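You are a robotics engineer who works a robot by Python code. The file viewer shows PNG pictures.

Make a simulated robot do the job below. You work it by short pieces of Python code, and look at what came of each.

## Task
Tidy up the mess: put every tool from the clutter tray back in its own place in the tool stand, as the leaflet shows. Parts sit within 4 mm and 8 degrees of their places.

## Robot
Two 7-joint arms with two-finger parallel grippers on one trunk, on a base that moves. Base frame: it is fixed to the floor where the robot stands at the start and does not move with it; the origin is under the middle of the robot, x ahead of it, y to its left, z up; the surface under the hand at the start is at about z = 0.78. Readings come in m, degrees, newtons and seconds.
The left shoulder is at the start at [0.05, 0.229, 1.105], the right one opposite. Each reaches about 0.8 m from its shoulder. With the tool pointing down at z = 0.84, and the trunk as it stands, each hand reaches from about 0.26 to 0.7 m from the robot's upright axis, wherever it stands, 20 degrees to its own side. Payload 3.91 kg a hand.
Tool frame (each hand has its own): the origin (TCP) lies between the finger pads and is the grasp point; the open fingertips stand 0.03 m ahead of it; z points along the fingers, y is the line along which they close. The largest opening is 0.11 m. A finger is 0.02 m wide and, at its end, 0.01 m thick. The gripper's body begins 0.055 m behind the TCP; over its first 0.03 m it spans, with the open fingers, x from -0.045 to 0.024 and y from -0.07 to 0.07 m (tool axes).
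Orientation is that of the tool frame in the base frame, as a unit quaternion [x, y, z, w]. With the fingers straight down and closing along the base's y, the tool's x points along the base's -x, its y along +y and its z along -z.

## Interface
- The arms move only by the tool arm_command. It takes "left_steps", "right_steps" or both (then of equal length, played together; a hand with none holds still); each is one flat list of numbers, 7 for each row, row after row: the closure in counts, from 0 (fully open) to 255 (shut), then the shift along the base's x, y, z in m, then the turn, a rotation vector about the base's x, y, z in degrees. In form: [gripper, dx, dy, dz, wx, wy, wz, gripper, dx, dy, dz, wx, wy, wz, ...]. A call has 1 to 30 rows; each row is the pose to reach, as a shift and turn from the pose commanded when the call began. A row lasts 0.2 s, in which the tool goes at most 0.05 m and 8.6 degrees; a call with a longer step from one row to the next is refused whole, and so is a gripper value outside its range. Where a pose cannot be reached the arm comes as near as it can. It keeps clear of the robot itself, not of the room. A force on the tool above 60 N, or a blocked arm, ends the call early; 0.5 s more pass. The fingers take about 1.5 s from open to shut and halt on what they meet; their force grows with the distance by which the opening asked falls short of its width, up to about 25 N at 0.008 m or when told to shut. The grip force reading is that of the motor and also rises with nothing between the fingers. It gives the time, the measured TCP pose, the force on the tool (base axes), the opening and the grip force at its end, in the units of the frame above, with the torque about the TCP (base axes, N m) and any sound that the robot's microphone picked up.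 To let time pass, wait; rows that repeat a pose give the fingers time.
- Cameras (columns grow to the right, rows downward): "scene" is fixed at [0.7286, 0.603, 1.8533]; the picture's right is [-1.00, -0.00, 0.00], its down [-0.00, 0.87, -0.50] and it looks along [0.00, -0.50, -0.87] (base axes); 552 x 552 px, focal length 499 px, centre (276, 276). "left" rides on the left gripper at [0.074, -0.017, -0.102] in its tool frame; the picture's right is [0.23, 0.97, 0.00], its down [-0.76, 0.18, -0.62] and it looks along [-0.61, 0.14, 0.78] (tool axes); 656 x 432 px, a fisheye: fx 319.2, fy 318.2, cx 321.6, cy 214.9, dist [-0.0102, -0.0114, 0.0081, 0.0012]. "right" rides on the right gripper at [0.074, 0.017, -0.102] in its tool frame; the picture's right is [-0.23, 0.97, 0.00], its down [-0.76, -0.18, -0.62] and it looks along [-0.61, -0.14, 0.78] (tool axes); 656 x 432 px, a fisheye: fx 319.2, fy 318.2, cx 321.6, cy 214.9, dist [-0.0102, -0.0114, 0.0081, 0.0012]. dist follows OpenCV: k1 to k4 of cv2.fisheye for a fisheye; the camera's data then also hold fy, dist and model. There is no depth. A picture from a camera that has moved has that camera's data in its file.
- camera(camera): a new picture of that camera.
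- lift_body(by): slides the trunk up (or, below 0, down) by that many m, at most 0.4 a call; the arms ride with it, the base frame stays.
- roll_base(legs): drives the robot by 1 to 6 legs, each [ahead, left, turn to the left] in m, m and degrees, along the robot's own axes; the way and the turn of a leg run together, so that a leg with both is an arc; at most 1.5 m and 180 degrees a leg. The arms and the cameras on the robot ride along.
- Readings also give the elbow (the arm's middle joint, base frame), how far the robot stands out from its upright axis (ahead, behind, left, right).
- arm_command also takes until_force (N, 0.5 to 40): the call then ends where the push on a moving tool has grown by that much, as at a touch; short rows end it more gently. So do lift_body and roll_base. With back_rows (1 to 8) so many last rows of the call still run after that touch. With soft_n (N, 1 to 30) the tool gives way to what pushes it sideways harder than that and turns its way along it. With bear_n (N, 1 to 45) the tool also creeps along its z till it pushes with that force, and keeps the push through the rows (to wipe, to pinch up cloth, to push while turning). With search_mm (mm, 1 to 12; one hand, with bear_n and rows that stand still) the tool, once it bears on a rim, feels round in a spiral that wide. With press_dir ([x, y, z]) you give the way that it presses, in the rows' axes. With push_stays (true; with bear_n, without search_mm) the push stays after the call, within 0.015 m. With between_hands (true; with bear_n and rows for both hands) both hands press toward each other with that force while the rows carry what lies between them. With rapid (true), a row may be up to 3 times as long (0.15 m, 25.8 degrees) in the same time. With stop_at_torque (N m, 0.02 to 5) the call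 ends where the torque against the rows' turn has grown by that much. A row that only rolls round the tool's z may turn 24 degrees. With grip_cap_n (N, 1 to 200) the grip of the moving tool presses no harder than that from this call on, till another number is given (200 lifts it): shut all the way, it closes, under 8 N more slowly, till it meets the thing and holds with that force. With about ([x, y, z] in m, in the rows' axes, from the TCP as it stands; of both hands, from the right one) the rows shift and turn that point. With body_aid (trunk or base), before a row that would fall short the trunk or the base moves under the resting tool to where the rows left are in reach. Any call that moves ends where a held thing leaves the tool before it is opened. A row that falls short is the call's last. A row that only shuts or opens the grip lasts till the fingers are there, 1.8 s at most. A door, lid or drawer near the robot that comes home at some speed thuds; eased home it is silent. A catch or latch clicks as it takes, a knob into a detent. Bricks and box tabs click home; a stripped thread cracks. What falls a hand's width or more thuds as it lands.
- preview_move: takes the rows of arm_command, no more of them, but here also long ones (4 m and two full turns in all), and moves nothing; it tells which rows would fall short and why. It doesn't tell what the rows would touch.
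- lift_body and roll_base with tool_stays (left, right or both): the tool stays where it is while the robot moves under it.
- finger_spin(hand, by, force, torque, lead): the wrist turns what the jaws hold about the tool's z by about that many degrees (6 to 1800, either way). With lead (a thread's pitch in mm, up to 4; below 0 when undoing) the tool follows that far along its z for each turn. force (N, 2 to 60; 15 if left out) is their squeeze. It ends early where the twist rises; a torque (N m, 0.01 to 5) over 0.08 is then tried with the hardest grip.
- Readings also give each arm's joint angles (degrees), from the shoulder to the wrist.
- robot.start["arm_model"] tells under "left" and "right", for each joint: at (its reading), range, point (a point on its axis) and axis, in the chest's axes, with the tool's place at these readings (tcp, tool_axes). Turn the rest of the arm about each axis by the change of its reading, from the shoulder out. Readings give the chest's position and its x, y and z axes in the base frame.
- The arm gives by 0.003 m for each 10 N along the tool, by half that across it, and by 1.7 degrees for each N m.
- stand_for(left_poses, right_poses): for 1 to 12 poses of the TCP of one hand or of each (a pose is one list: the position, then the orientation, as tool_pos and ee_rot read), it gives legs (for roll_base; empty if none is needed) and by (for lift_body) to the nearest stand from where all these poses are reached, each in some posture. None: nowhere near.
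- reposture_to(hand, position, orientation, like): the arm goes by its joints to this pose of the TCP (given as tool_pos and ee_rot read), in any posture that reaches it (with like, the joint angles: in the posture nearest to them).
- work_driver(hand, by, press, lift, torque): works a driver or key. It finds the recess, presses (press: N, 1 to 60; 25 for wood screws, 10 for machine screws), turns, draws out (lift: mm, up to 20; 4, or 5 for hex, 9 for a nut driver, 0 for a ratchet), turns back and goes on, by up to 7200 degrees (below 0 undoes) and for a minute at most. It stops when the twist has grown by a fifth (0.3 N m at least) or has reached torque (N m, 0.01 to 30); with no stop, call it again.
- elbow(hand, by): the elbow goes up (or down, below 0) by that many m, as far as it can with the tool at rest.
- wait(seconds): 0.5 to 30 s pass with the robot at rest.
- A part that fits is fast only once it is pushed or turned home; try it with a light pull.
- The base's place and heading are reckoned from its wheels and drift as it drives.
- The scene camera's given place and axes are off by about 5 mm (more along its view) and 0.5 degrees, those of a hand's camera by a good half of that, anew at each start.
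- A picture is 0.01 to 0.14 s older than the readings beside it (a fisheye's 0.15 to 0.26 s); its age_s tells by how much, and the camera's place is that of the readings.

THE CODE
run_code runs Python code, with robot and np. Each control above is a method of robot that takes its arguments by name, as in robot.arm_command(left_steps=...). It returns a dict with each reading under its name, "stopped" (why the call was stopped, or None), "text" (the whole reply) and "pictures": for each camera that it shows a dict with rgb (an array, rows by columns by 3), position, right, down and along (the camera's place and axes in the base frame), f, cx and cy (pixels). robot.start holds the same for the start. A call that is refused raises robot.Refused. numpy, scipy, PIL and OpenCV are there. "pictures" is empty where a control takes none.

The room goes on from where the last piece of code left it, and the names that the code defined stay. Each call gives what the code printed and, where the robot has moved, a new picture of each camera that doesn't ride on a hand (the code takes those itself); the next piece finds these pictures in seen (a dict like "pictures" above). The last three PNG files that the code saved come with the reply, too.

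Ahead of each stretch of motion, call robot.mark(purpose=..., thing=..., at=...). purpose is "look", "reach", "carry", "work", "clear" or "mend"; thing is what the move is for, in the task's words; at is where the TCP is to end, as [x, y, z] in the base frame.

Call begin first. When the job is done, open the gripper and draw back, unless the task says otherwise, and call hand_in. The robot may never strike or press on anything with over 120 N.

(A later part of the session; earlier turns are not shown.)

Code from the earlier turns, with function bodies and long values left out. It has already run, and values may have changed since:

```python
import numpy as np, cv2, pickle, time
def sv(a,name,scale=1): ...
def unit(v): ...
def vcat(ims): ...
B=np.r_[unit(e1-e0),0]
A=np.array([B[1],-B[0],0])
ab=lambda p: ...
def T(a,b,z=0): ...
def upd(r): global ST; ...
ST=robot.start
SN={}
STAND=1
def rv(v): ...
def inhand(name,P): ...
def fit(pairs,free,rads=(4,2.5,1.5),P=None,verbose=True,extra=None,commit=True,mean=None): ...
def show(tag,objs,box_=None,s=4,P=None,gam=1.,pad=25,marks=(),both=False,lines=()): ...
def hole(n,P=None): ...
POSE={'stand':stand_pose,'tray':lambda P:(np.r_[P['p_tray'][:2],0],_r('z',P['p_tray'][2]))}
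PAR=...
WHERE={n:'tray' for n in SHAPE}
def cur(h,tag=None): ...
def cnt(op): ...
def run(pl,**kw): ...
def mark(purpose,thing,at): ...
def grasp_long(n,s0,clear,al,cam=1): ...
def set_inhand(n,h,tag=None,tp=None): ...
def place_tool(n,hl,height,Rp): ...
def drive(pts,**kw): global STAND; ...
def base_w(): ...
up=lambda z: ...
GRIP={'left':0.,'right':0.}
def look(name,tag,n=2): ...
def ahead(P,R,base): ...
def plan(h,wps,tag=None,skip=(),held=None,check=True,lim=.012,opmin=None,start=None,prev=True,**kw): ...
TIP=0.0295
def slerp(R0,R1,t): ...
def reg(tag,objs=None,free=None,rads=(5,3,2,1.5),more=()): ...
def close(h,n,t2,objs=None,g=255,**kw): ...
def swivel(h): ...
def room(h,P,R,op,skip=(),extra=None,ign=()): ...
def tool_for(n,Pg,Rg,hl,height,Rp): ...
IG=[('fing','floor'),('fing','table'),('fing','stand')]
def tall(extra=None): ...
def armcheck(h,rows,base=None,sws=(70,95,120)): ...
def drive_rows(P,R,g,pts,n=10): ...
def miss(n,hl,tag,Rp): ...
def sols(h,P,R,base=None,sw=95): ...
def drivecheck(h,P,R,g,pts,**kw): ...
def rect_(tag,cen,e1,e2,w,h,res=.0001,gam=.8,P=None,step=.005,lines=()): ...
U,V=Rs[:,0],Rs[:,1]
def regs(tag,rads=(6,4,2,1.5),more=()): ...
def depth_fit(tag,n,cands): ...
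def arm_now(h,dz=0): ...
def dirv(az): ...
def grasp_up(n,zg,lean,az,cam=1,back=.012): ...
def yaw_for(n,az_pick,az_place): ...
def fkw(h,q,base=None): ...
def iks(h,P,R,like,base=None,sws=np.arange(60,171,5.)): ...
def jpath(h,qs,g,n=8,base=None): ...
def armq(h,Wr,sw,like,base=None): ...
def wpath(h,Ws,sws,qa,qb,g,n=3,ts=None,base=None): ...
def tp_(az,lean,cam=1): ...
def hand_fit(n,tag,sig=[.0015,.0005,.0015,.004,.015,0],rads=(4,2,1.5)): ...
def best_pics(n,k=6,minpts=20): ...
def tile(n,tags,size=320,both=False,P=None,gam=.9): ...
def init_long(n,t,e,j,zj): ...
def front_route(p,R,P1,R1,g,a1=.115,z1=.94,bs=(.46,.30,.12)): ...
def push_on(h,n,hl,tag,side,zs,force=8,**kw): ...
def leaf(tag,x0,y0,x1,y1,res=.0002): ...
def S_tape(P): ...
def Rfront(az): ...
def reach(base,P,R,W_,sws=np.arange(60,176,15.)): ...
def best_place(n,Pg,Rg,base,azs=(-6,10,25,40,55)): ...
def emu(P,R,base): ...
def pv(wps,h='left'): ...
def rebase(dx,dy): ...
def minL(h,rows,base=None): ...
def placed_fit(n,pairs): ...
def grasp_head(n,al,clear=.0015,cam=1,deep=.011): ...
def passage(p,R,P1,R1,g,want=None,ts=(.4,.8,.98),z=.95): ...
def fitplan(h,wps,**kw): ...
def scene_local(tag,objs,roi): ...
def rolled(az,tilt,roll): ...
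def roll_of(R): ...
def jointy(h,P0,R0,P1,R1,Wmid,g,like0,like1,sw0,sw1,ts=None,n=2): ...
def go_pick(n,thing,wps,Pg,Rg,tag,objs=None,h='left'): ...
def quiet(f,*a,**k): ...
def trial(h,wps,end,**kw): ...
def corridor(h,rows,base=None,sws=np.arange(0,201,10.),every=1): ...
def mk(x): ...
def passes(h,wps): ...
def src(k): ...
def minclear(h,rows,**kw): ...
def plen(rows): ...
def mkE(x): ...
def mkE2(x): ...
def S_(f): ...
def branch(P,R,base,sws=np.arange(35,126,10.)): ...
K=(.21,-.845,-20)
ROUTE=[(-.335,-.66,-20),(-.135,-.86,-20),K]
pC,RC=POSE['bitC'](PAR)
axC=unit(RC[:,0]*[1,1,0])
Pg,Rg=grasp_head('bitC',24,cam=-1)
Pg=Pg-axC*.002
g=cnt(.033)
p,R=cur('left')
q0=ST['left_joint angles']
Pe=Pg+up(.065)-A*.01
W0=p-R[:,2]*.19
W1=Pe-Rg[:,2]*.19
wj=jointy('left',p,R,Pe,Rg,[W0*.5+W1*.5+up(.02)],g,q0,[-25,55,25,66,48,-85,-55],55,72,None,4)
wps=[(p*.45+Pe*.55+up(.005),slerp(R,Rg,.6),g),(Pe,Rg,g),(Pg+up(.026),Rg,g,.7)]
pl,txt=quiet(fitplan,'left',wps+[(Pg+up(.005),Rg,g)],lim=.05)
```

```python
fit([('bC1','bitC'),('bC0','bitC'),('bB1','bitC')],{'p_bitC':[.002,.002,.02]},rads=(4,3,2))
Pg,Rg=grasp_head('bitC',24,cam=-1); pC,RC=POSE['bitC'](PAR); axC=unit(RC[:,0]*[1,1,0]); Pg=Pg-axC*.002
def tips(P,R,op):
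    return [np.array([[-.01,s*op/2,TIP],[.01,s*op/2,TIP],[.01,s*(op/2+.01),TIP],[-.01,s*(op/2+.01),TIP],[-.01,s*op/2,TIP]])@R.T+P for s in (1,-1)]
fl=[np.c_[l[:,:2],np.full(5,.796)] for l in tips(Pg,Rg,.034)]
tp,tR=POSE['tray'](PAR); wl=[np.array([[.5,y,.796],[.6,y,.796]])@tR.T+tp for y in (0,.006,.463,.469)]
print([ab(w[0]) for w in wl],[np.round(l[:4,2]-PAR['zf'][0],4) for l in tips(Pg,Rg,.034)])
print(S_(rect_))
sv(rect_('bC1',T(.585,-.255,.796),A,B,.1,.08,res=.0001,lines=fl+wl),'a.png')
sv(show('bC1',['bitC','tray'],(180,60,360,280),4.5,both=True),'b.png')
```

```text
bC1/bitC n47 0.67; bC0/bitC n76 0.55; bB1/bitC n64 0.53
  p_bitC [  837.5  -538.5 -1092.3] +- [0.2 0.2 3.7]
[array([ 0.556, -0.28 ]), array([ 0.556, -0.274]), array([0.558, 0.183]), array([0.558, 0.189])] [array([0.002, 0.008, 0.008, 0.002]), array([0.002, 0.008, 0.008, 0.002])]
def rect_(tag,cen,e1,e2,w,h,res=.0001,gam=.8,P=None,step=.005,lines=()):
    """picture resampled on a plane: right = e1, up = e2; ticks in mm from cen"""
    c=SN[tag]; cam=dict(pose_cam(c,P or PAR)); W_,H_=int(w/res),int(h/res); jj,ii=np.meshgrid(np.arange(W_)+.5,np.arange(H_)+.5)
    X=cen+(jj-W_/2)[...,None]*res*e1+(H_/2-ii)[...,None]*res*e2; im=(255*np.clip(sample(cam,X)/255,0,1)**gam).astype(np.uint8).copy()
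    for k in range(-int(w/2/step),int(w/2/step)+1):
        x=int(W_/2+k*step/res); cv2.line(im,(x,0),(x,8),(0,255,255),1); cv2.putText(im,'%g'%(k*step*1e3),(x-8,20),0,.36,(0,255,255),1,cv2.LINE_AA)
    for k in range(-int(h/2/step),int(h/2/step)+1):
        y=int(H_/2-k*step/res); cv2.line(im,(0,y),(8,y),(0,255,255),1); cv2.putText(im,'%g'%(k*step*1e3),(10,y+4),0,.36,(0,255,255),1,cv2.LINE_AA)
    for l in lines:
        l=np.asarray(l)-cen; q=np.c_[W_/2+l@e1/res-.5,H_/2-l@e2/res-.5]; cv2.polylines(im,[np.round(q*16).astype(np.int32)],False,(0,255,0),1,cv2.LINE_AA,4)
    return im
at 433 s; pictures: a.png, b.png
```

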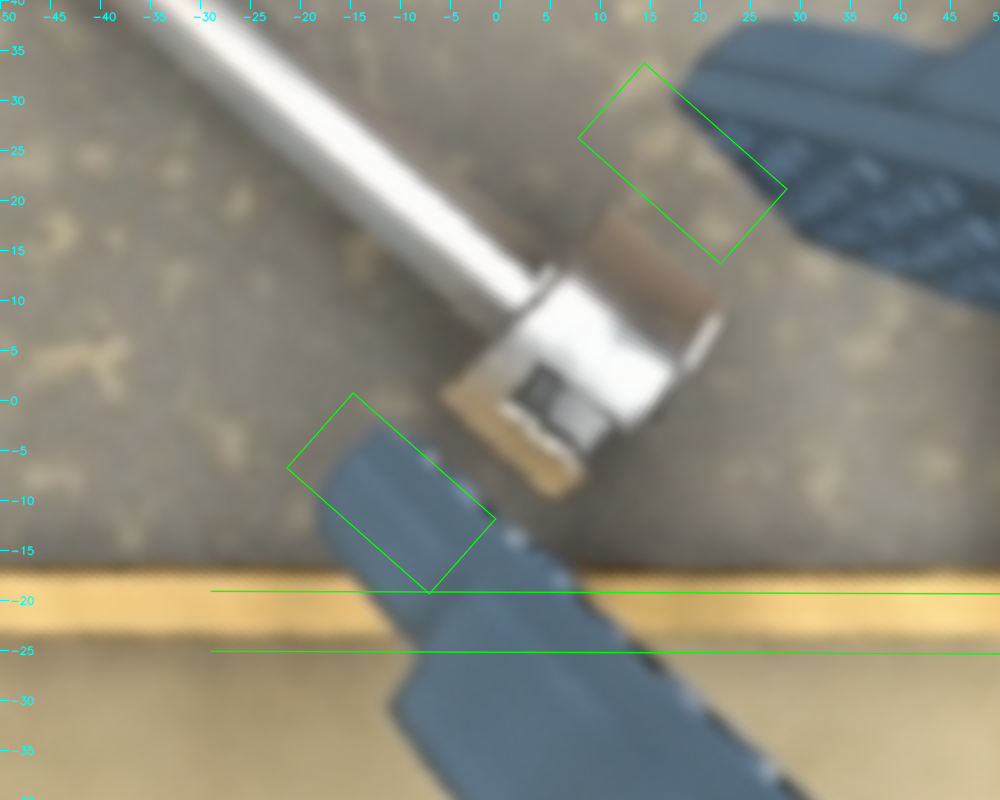

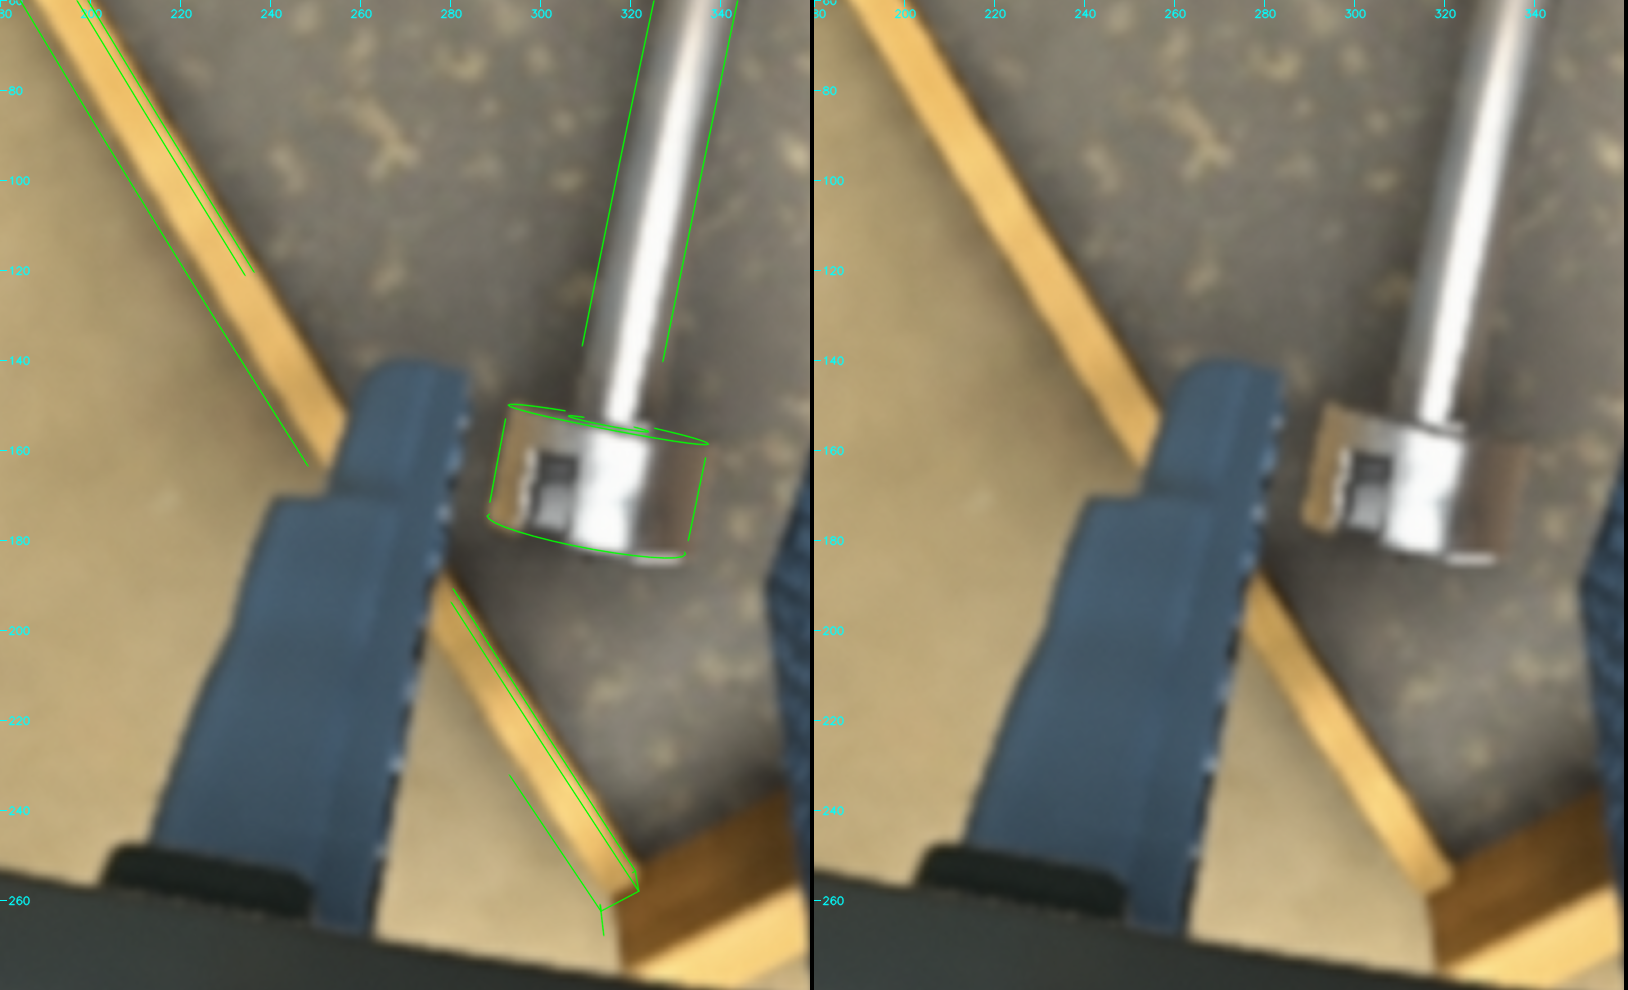

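```python
pC,RC=POSE['bitC'](PAR); cC=pC+RC@[.077,0,0]; hc=cC[2]-PAR['zf'][0]
P0,R0=grasp_long('bitC',.079,hc-.008,24,-1)
for sg in (1,-1):
    M=rv(RC[:,0]*np.radians(6*sg)); Pg,Rg=cC+M@(P0-cC),M@R0; L=tips(Pg,Rg,.032); lo=min(L,key=lambda l:ab(l[:4].mean(0))[1])
    if lo[:4,2].mean()>np.mean([l[:4,2].mean() for l in L]): break
print(hc,[[(np.round(ab(x)[1],4),round((x[2]-PAR['zf'][0])*1e3,1)) for x in l[:4]] for l in L]); print(room('left',Pg,Rg,.032,skip=('bitC',),ign=IG)); pv([(Pg,Rg)])
g=cnt(.0315); s=cur('left','bC1')+(GRIP['left'],)
pl=plan('left',[(Pg+up(.014),Rg,g,.5),(Pg,Rg,g,.25)],tag='bC1',blend=2,hold=1); print(len(pl['rows']))
```

```text
0.012746724554534405 [[(np.float64(-0.241), np.float64(3.1)), (np.float64(-0.228), np.float64(9.3)), (np.float64(-0.221), np.float64(8.3)), (np.float64(-0.234), np.float64(2.1))], [(np.float64(-0.265), np.float64(6.5)), (np.float64(-0.252), np.float64(12.6)), (np.float64(-0.259), np.float64(13.7)), (np.float64(-0.272), np.float64(7.5))]]
(2.0, 'fing', 'tray')
every row is in reach
clear: fing-floor 2.0@5, fing-tray 2.1@5, fing-bitC 2.9@3, fing-table 10.1@5 (6 rows)
every row is in reach
6
at 433 s; pictures: scene
```

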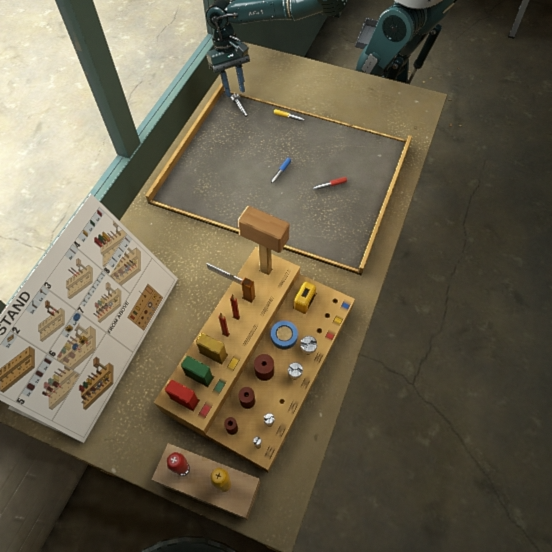

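```python
g=GRIP['left']; Pg=Pg+up(.0004)
pl=plan('left',[(Pg-Rg[:,2]*0+up(.014),Rg,g,.5),(Pg,Rg,g,.25)],tag='bC1',blend=2,hold=1)
r=run(pl,until_force=5)
look('left','bC1d',3); PAR['e_bC1d']=PAR['e_bC1'].copy(); reg('bC1d',['tray','bitC'],rads=(4,3,2,1.5))
p,R=cur('left','bC1d'); print('left to go (tool axes)',np.round(R.T@(Pg-p)*1e3,1))
sv(show('bC1d',['bitC','tray'],(160,0,500,290),3.6),'a.png')
```

```text
clear: fing-tray 2.2@5, fing-floor 2.4@5, fing-bitC 3.8@3, fing-table 10.5@5 (6 rows)
every row is in reach
stop: None | t 434.9 pos [0.8978, -0.5831, 0.8232] F [0.6, 0.1, 0.0] T [0.01, 0.0, 0.03] open 0.0339 grip 0.1 q [-19.3, 58.9, 19.1, 58.8, 53.3, -87.0, -59.4] chest z 1.2513
  off target mm [ 2.1 -0.6 -2.5] deg [-0.37 -0.09 -0.34]
bC1d/tray n13 0.13; bC1d/bitC n55 0.60
  e_bC1d [-3.   0.   0.8  0.1  0.2  0.4] +- [0.2 0.2 0.4 1.9 1.9 1.6]
left to go (tool axes) [ 0.6  1.  -1.6]
at 435 s; pictures: scene, a.png
```

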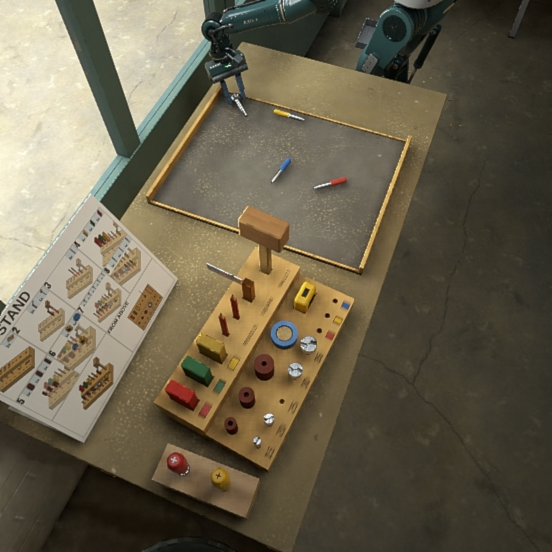

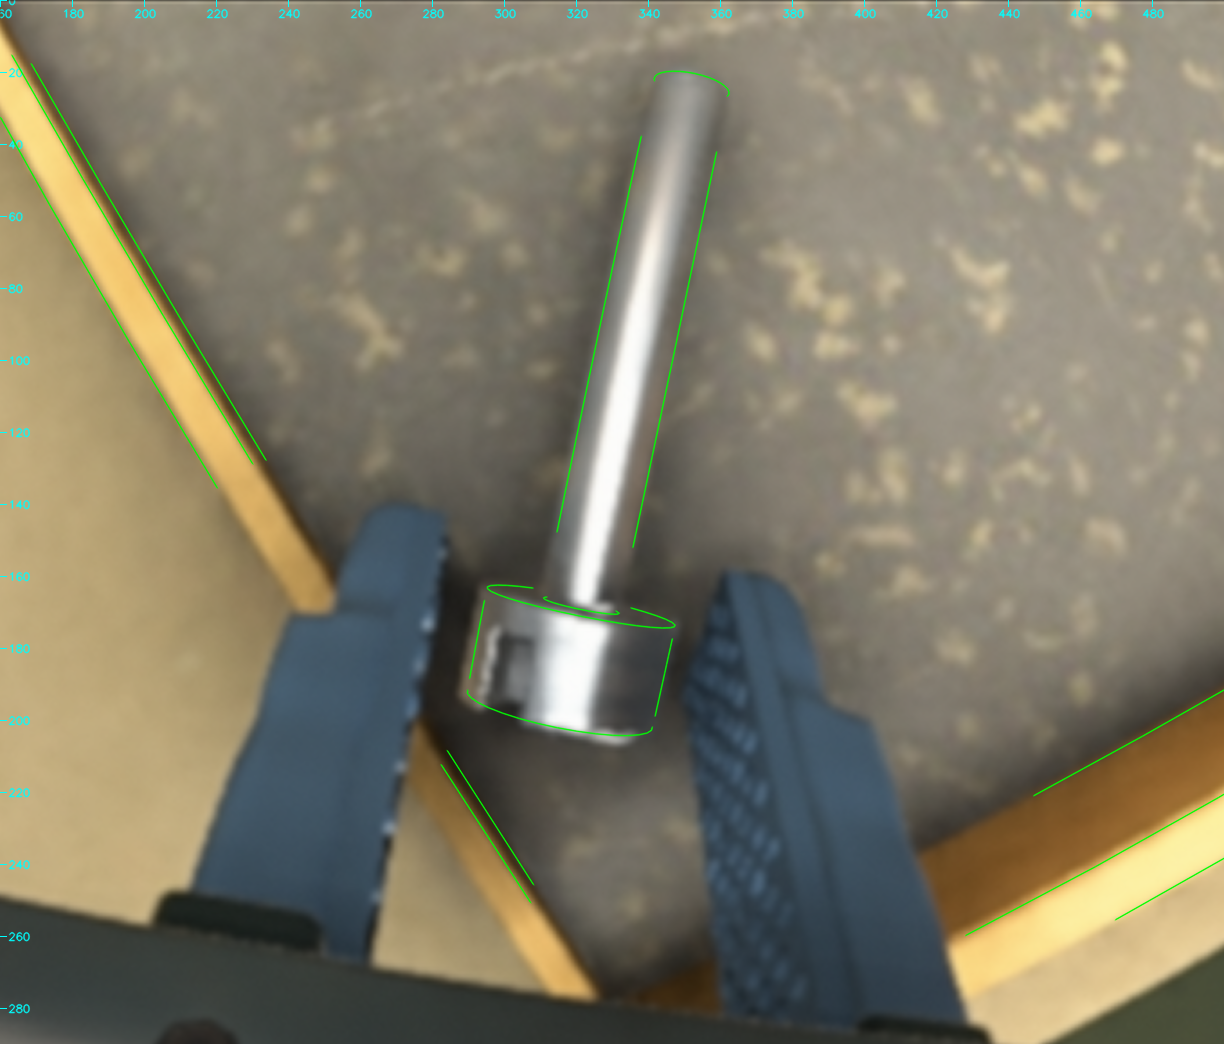

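```python
t3=close('left','bitC','bC1d',objs=['tray'])
WHERE['bitC']='tray'; set_inhand('bitC','left','bC1d'); hand_fit('bitC',t3,sig=[.0015,.0005,.0007,.01,.003,.01],rads=(5,3,2,1.5)); sv(show(t3,['bitC'],(260,0,400,220),4,both=True),'b.png'); print(inhand('bitC',PAR))
```

```text
stop: None | t 435.4 pos [0.8978, -0.5831, 0.8233] F [-0.2, 0.8, 0.2] T [0.03, 0.01, 0.01] open 0.0235 grip 24.8 q [-19.3, 58.9, 19.1, 58.9, 53.3, -87.0, -59.4] chest z 1.2513
bC1dg/tray n16 0.32
  e_bC1dg [-1.7  0.6 -0.5  0.2  0.2  0.1] +- [0.9 1.4 1.1 1.9 2.  1.7]
in hand [0.067 0.    0.051]
bC1dg/bitC n36 0.44
  h_bitC [-0.   0.3 -0.1 -3.7  0.2  7.4] +- [0.3 0.2 0.5 9.4 2.9 6.7]
(array([0.066, 0.001, 0.052]), array([[-0.917, -0.007,  0.4  ],
       [-0.008,  1.   , -0.001],
       [-0.4  , -0.004, -0.917]]))
at 435 s; pictures: scene, b.png
```

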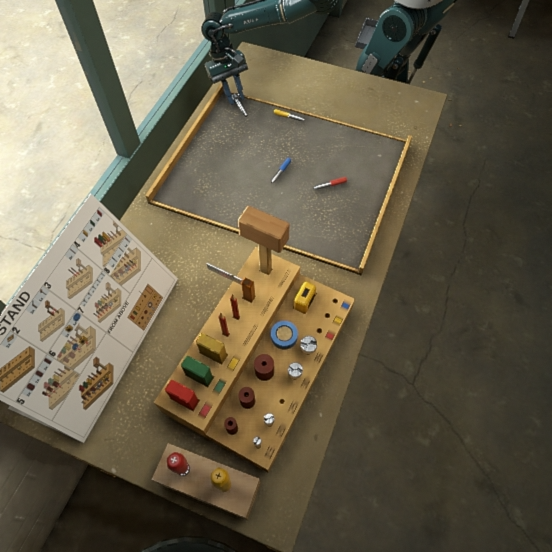

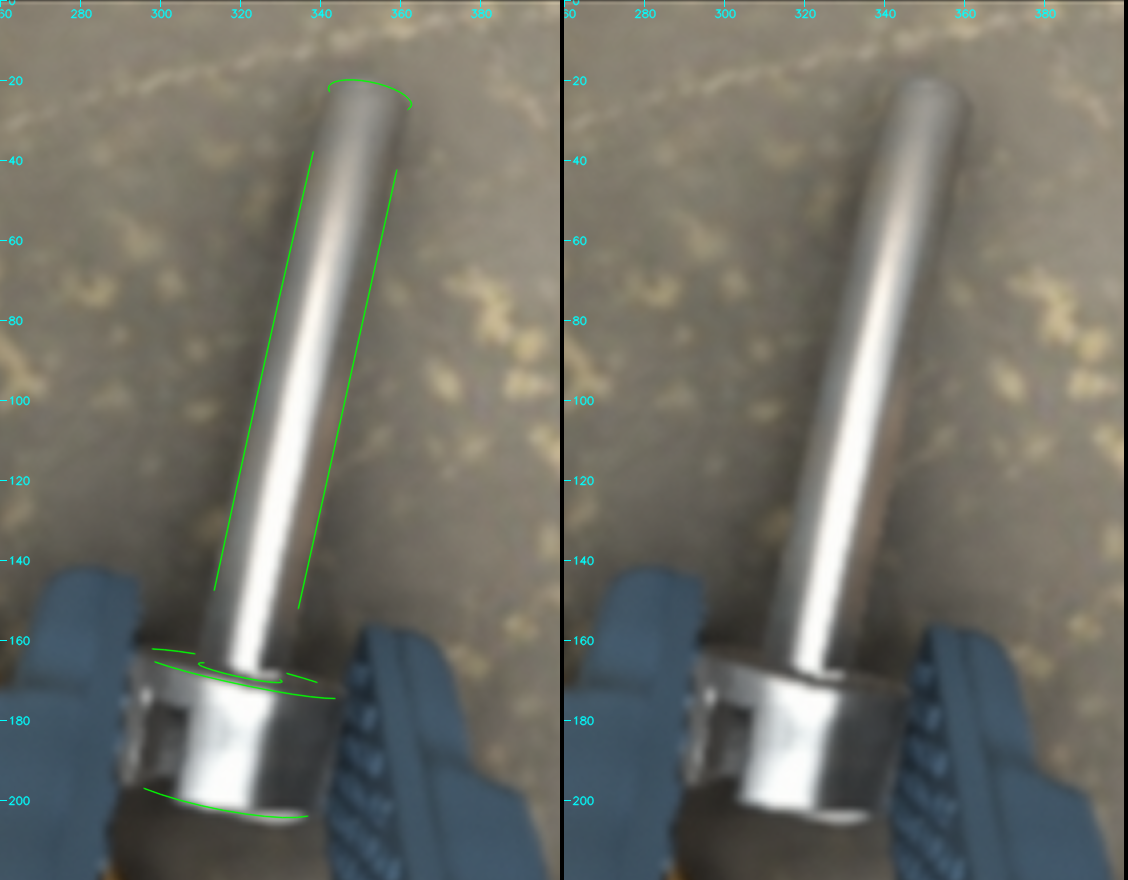

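```python
RpC=Rfront(4); W_=tall()
for base in [(-.312,-.10,-33,.148),(-.312,-.11,-33,.148),(-.312,-.10,-30,.148),(-.312,-.10,-36,.148),(-.312,-.09,-33,.148)]:
    s='%s C%s'%(base,[branch(*place_tool('bitC','b3',z,RpC),base) for z in (-.038,.007)])
    for n,al in (('nR',26),('nB',26),('nB',15)):
        Pg_,Rg_=grasp_long(n,.085,.0015,al,-1); s+=' | %s %s %s'%(n,branch(Pg_,Rg_,base),[branch(*tool_for(n,Pg_,Rg_,n,-.035,Rfront(az)),base)[0] for az in (-20,-6,10,25)])
    print(s)
S2=(-.312,-.10,-33)
P1,R1=place_tool('bitC','b3',.007,RpC); Pd,Rd=place_tool('bitC','b3',-.037,RpC); print(room('left',Pd,Rd,.035,skip=('bitC',)),room('left',Pd,Rd,.035,skip=('bitC',),ign=[('fing','bitE'),('fing','bitD')]))
Pc,Rc_=ahead(P1+up(.06)-A*.045,R1,S2); print(ab(Pc),Pc[2],roll_of(Rc_)); sols('left',Pc,Rc_,sw=58)
p,R=cur('left'); wps=[(p+up(.04)-A*.004,R,255,.8),(p*.6+Pc*.4+up(.045),slerp(R,Rc_,.35),255),(Pc,Rc_,255)]
pl=fitplan('left',wps,held='bitC',lim=.05); armcheck('left',pl['rows'],sws=(40,55,70,85,100)); minL('left',pl['rows'])
ROUTE=[(-.135,-.865,-20),(-.34,-.66,-20),S2]; drivecheck('left',Pc,Rc_,255,ROUTE,held='bitC',opmin=.0235,lim=.07)
for P_,R_,*_ in drive_rows(Pc,Rc_,0,ROUTE,n=4): print(ab(P_),end=' ')
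```

```text
(-0.312, -0.1, -33, 0.148) C[(6, 44), (5, 56)] | nR (10, 100) [5, 5, 5, 5] | nB (10, 34) [5, 5, 2, 2] | nB (10, 43) [6, 5, 1, 2]
(-0.312, -0.11, -33, 0.148) C[(6, 39), (5, 51)] | nR (10, 101) [5, 5, 5, 5] | nB (10, 37) [5, 5, 2, 2] | nB (10, 45) [6, 6, 2, 2]
(-0.312, -0.1, -30, 0.148) C[(6, 48), (6, 58)] | nR (10, 98) [5, 5, 5, 5] | nB (10, 23) [5, 5, 3, 3] | nB (10, 36) [6, 6, 1, 3]
(-0.312, -0.1, -36, 0.148) C[(6, 40), (5, 52)] | nR (10, 103) [5, 5, 5, 4] | nB (10, 41) [5, 3, 1, 1] | nB (10, 49) [6, 4, 1, 2]
(-0.312, -0.09, -33, 0.148) C[(6, 49), (5, 59)] | nR (10, 99) [5, 5, 5, 4] | nB (10, 31) [5, 3, 2, 2] | nB (10, 41) [6, 4, 1, 2]
(10.5, 'fing', 'bitE') (23.6, 'fing', 'stand')
[ 0.406 -0.118] 0.974666203999228 (17, 66, 179)
[[-51, 20, 89, 68, 115, -57, -76], [-51, 20, 89, 68, -65, 57, 104]]
clear: held-floor 2.6@1, fing-floor 3.9@1, fing-tray 5.2@1, held-table 10.7@1, fing-table 12.0@1, held-tray 12.8@1, wrist-wall 34.0@1 (16 rows)
every row is in reach
arm room by swivel (40, 55, 70, 85, 100) [189. 189. 189. 189. 189.] rows [1 1 1 1 1] swivel now 77
shoulder-wrist 0.491..0.552 (row 7)
base to bench min 0.312
clear: held-bitE 45.6@30, held-bitD 61.2@30, held-bitB 63.3@28, held-stand 67.0@30 (30 rows)
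arm room on the way [233. 233. 233.]
base to bench min 0.312
[ 0.323 -0.123] [ 0.239 -0.127] [ 0.156 -0.132] [ 0.072 -0.136] [ 0.021 -0.085] [-0.03  -0.034] [-0.082  0.017] [-0.133  0.069] [-0.097  0.196] [-0.054  0.321] [-0.003  0.444] [0.054 0.563]
at 435 s; pictures: scene
```

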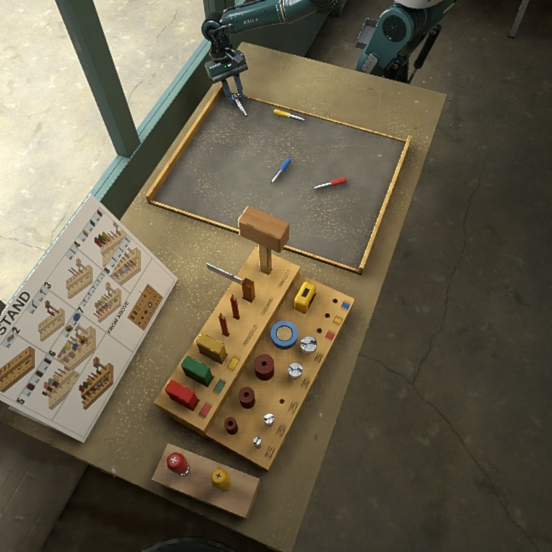

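```python
mark('carry','25 mm Forstner bit',Pd)
r=run(pl,rapid=True); print(swivel('left'))
look('left','bC2',3); P2=fit([('bC2','bitC')],{'h_bitC':[.0015,.0005,.0015,.01,.02,.01]},rads=(4,3,2),commit=False)
if not r['stopped'] and abs(ST['left_opening']-.0235)<.001:
    drive(ROUTE); look('left','bC3',3); look('scene','S33',3)
    sv(show('bC3',['stand','bitC','bitE','bitD','dM','dL','mallet'],(0,0,656,432),2),'a.png')
```

```text
stop: None | t 438.7 pos [0.7645, -0.3929, 0.9751] F [-0.3, -0.5, -1.0] T [0.05, 0.05, -0.02] open 0.0235 grip 25.0 q [-34.7, 21.4, 107.5, 69.1, 89.0, -73.3, -71.4] chest z 1.2513
  off target mm [-1.3 -1.6  0.4] deg [-0.08  0.36 -0.11]
29.311944577980466
bC2/bitC n39 0.63
  h_bitC [ 0.4  0.3 -0.3 -2.2  1.3  4.1] +- [ 0.4  0.2  0.8  9.3 12.4  6.2]
legs [[-0.3134, -0.1306, -0.38], [-0.2628, 0.1225, 0.0], [-0.2253, 0.5148, -13.0]]
stop None base (-0.304, -0.107, -32.5, 0.147) chest z 1.2504
   stops so far : 1
at 447 s; pictures: scene, a.png
```

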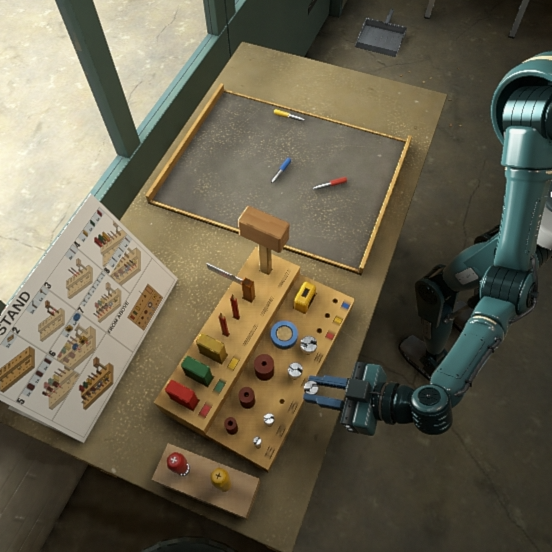

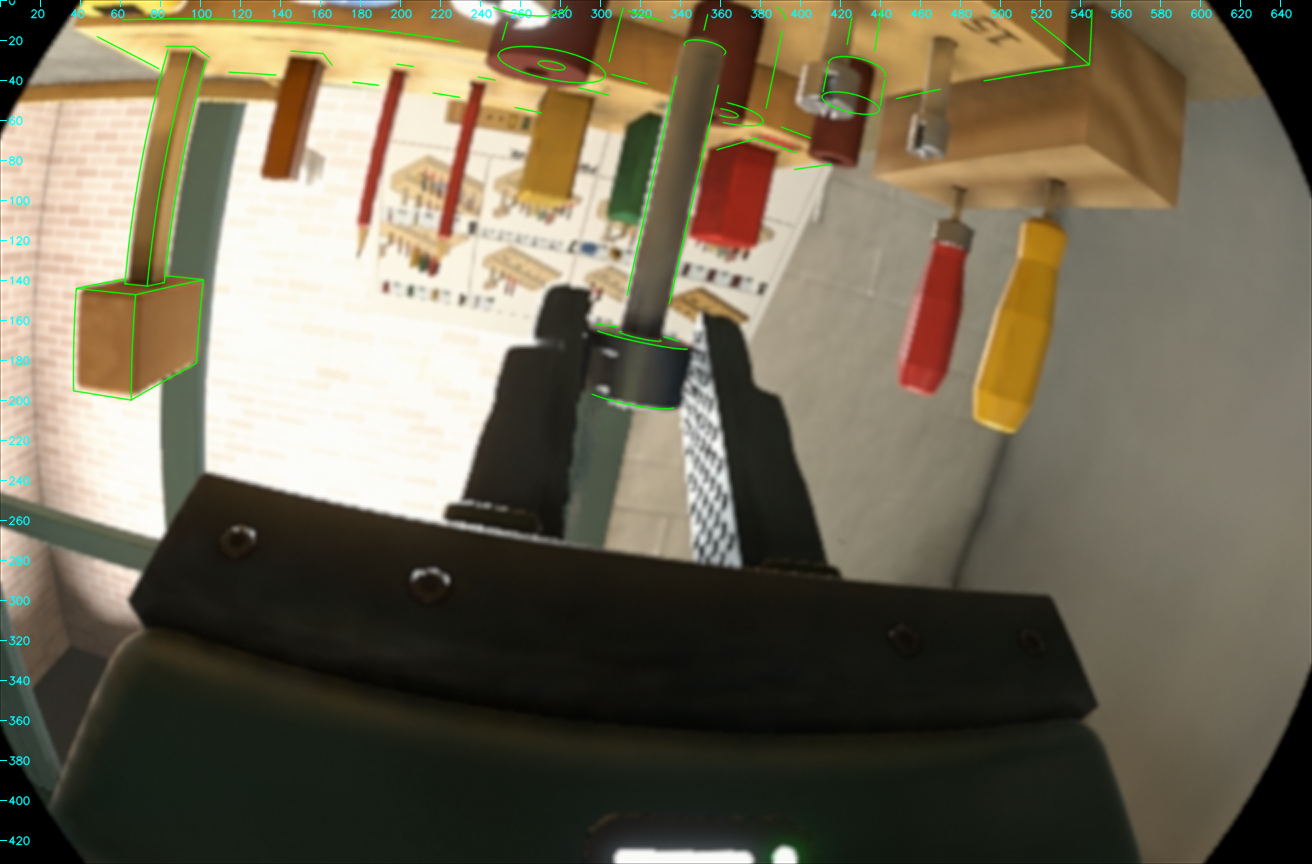

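```python
reg('bC3',['stand','dL','bitD','mallet'],free={'D%d'%STAND:[.01,.01,.02]},rads=(18,14,10,6,3,2)); print(base_w())
sv(show('bC3',['stand','bitC','bitE','bitD','bitA','dM','dL','mallet'],(0,0,656,230),2),'a.png')
c=SN['S33']; c['where']['bitC']='left'; c['mate']={'left':'bC3'}
sv(show('S33',['bitC','stand','bitE','bitD'],(250,350,350,440),6,both=True),'b.png')
P1,R1=place_tool('bitC','b3',.007,RpC); Pd,Rd=place_tool('bitC','b3',-.037,RpC); p,R=cur('left'); print(ab(p),ab(P1))
wps=[(P1+up(.03)-A*.008,R1,255,.7),(P1,R1,255,.5)]
pl=fitplan('left',wps+[(Pd,Rd,255)],held='bitC',lim=.04); armcheck('left',pl['rows'],sws=(20,30,45,60))
```

```text
bC3/stand n94 0.15; bC3/dL n42 0.85; bC3/bitD n49 1.05; bC3/mallet n119 0.94
  D13 [-23.9 -11.9  -5.9] +- [0.5 1.1 1.6]
(-0.314, -0.102, -32.5, 0.147)
[0.043 0.56 ] [0.099 0.563]
clear: held-stand -21.6@8, held-table 7.4@8, fing-bitE 16.0@9, fing-bitD 20.2@7, fing-stand 23.6@8, fing-dL 30.9@8, held-bitD 31.4@8, held-bitE 31.8@7 (9 rows)
every row is in reach
arm room by swivel (20, 30, 45, 60) [145. 145. 145. 145.] rows [8 8 8 8] swivel now 29
at 447 s; pictures: scene, a.png, b.png
```

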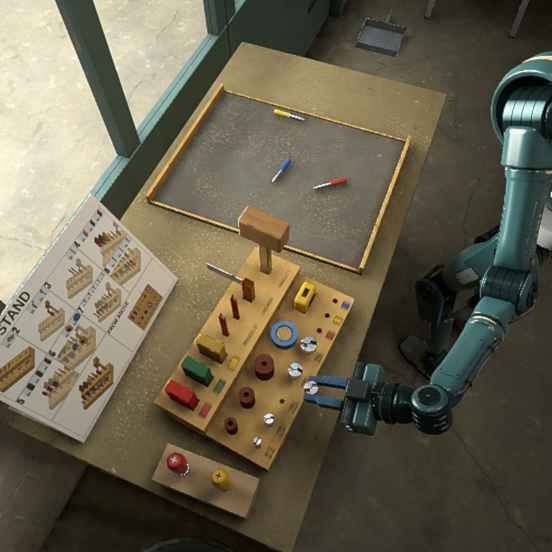

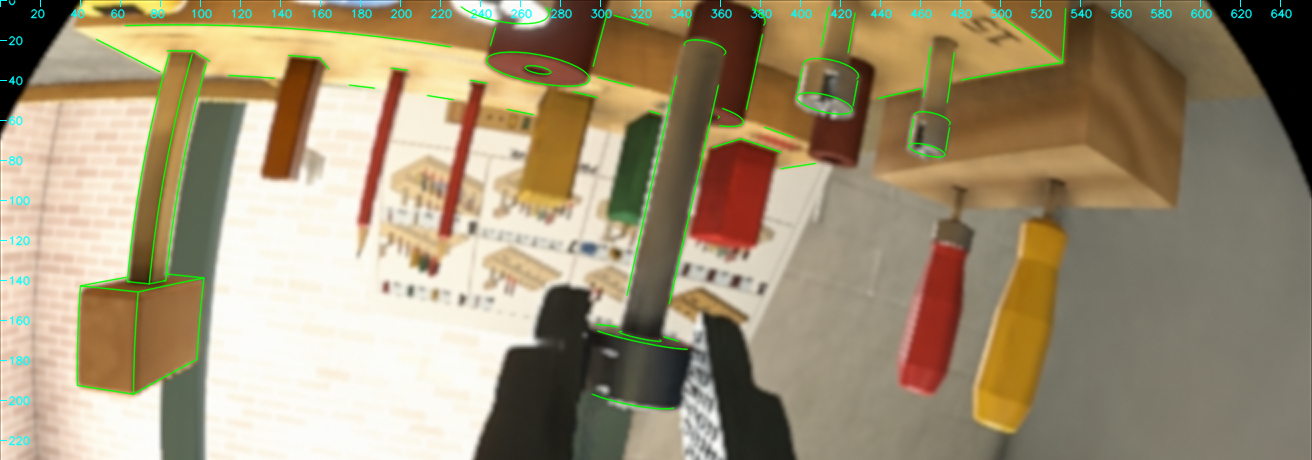

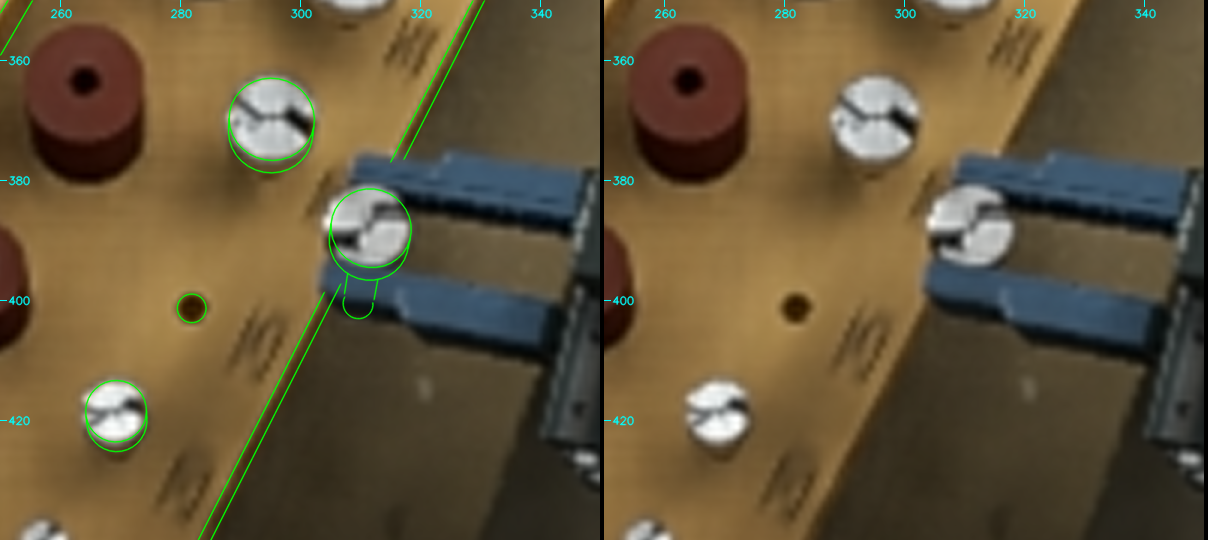

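```python
P1,R1=place_tool('bitC','b3',.006,RpC)
wps=[(P1+up(.04),R1,255,.7),(P1,R1,255,.35)]
pl,txt=quiet(fitplan,'left',wps,held='bitC',lim=.03,blend=3); print(txt)
r=run(pl); print(swivel('left')); upd(robot.wait(seconds=.5)); look('left','bC4',5); regs('bC4',rads=(8,5,3,2,1.5),more=['dM']); dd=miss('bitC','b3','bC4',RpC)
P2=fit([('bC4','bitC'),('bC3','bitC'),('bC2','bitC')],{'h_bitC':[.0007,.0005,.0007,.01,.003,.01]},rads=(3,2),commit=False)
sv(show('bC4',['stand','bitC','dL','dM','bitE','bitD'],(0,0,656,300),2),'a.png'); sv(vcat([show('bC4',['bitC','stand'],(322,0,382,50),9.6,both=True,gam=1),show('bC4',['bitC','stand'],(305,60,365,110),9.6,both=True,gam=.7)]),'b.png')
```

```text
clear: held-stand 6.0@8, fing-bitD 27.8@8, fing-bitE 28.4@8 (9 rows)
every row is in reach

stop: None | t 448.9 pos [0.7278, 0.346, 0.9139] F [-0.5, -0.6, -0.7] T [0.02, 0.01, 0.0] open 0.0234 grip 24.8 q [-28.3, 28.2, 102.3, 54.4, 87.3, -67.6, -81.7] chest z 1.2504
  off target mm [ 0.1 -0.3  0.2] deg [-0.03  0.15 -0.  ]
25.036551132463813
bC4/stand n71 0.18; bC4/dM n33 0.46
  e_bC4 [ 2.1 -0.1 -0.2  0.5  0.8 -1.9] +- [0.3 0.3 0.2 0.8 1.9 3.1]
foot - hole (u,v,z) mm [-0.45  2.31  6.42] turn deg [-0.05 -0.03 -0.15]
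bC4/bitC n40 0.36; bC3/bitC n41 0.55; bC2/bitC n41 0.43
  h_bitC [ 0.4  0.4 -0.2 -2.   0.4  3.2] +- [0.2 0.2 0.3 9.2 2.8 5.1]
at 449 s; pictures: scene, a.png, b.png
```

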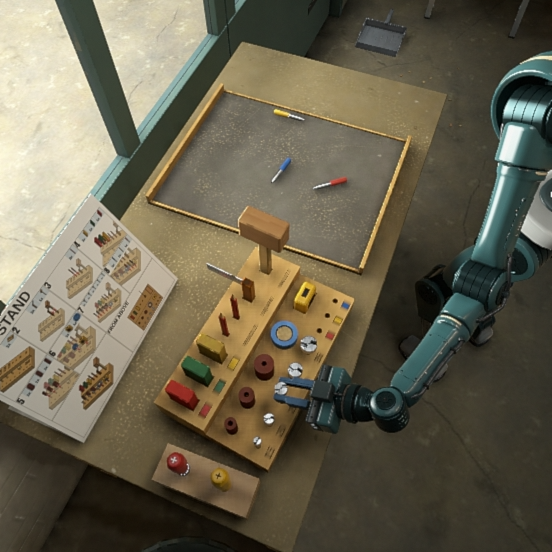

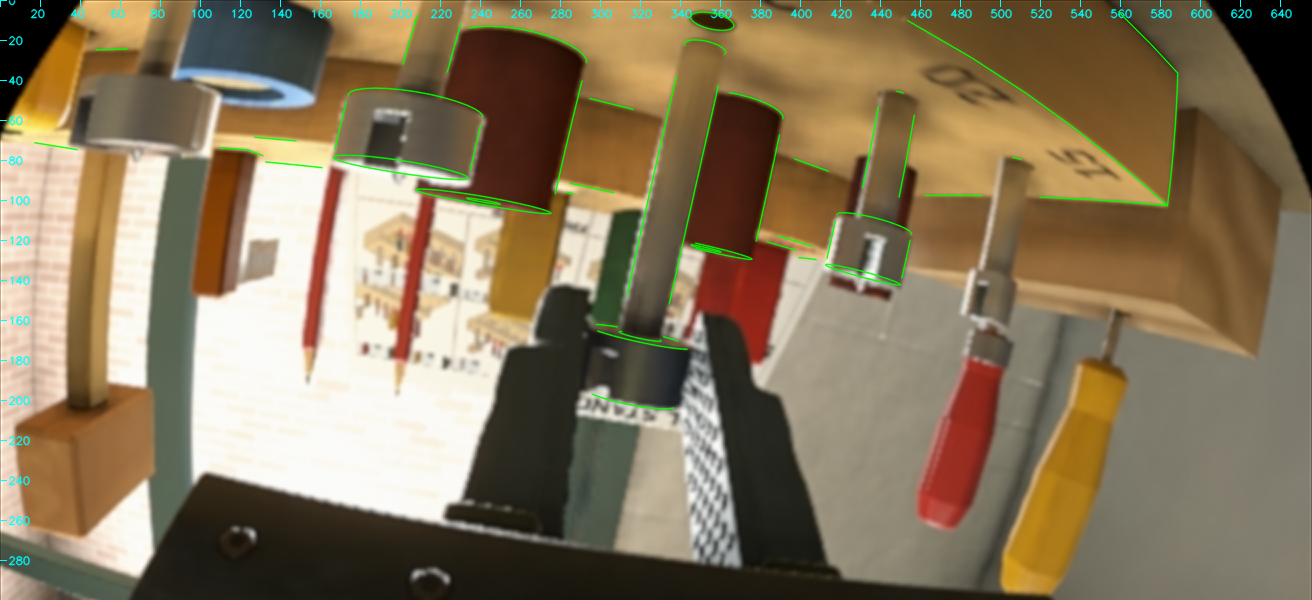

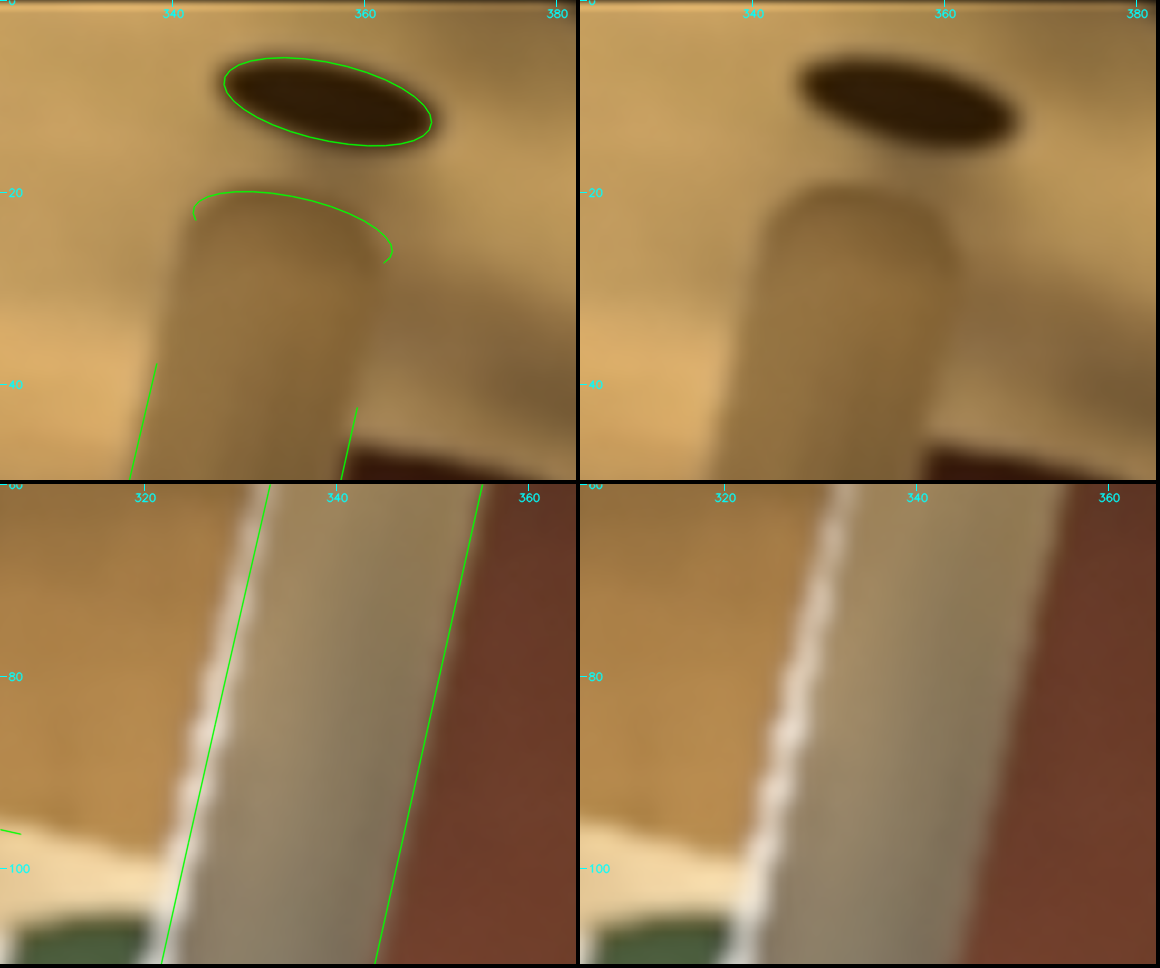

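```python
PAR['h_bitC']=P2['h_bitC']; dd=miss('bitC','b3','bC4',RpC)
s=cur('left','bC4')+(255,); h0=(s[0]+s[1]@inhand('bitC',PAR)[0]-hole('b3'))[2]
prof=[(.0001,-.0012,.0035),(.0001,-.0018,.001),(.0001,-.0021,0),(.0001,-.0025,-.0007),(.0001,-.0028,-.0014),(.0001,-.0024,-.003)]+[(.0001,-.0022,z) for z in (-.006,-.010,-.015,-.020,-.025,-.029,-.031,-.033,-.035,-.037,-.039)]
rows=[(s[0]+U*u+V*v+up(z-h0),s[1],255) for u,v,z in prof]
r=run(dict(h='left',rows=rows,start=s),until_force=6); p,R=cur('left'); foot_=(p+R@inhand('bitC',PAR)[0]-hole('b3'))[2]; print(foot_, r['stopped'])
look('left','bC5',3); PAR['e_bC5']=PAR['e_bC4'].copy(); regs('bC5',rads=(6,4,3,2,1.5),more=['dM']); dd=miss('bitC','b3','bC5',RpC); sv(show('bC5',['stand','bitC','dL','dM','bitE','bitD'],(0,0,656,300),2),'a.png')
```

```text
foot - hole (u,v,z) mm [-0.14  2.11  6.1 ] turn deg [-0.01 -0.28 -0.14]
stop: stopped in row 17 (left hand): the force on the tool changed by as much as was asked; the  | t 453.4 pos [0.7259, 0.3474, 0.8743] F [1.3, 0.1, 1.0] T [0.04, -0.09, 0.0] open 0.0234 grip 25.2 q [-26.6, 30.2, 102.7, 44.5, 88.6, -66.9, -90.9] chest z 1.2503
  off target mm [-2.1  0.7  5.3] deg [ 0.08 -0.01 -0.04]
-0.03370897624899394 stopped in row 17 (left hand): the force on the tool changed by as much as was asked; the commanded pose now lies on the row's line, as far along as the tool got
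bC5/stand n52 0.10; bC5/dM n11 0.08
  e_bC5 [ 2.1 -0.7  0.2 -1.1  1.5  0.8] +- [0.4 0.4 0.1 0.9 1.7 4. ]
foot - hole (u,v,z) mm [  0.02  -0.06 -33.33] turn deg [ 0.02 -0.22  0.  ]
at 453 s; pictures: scene, a.png
```

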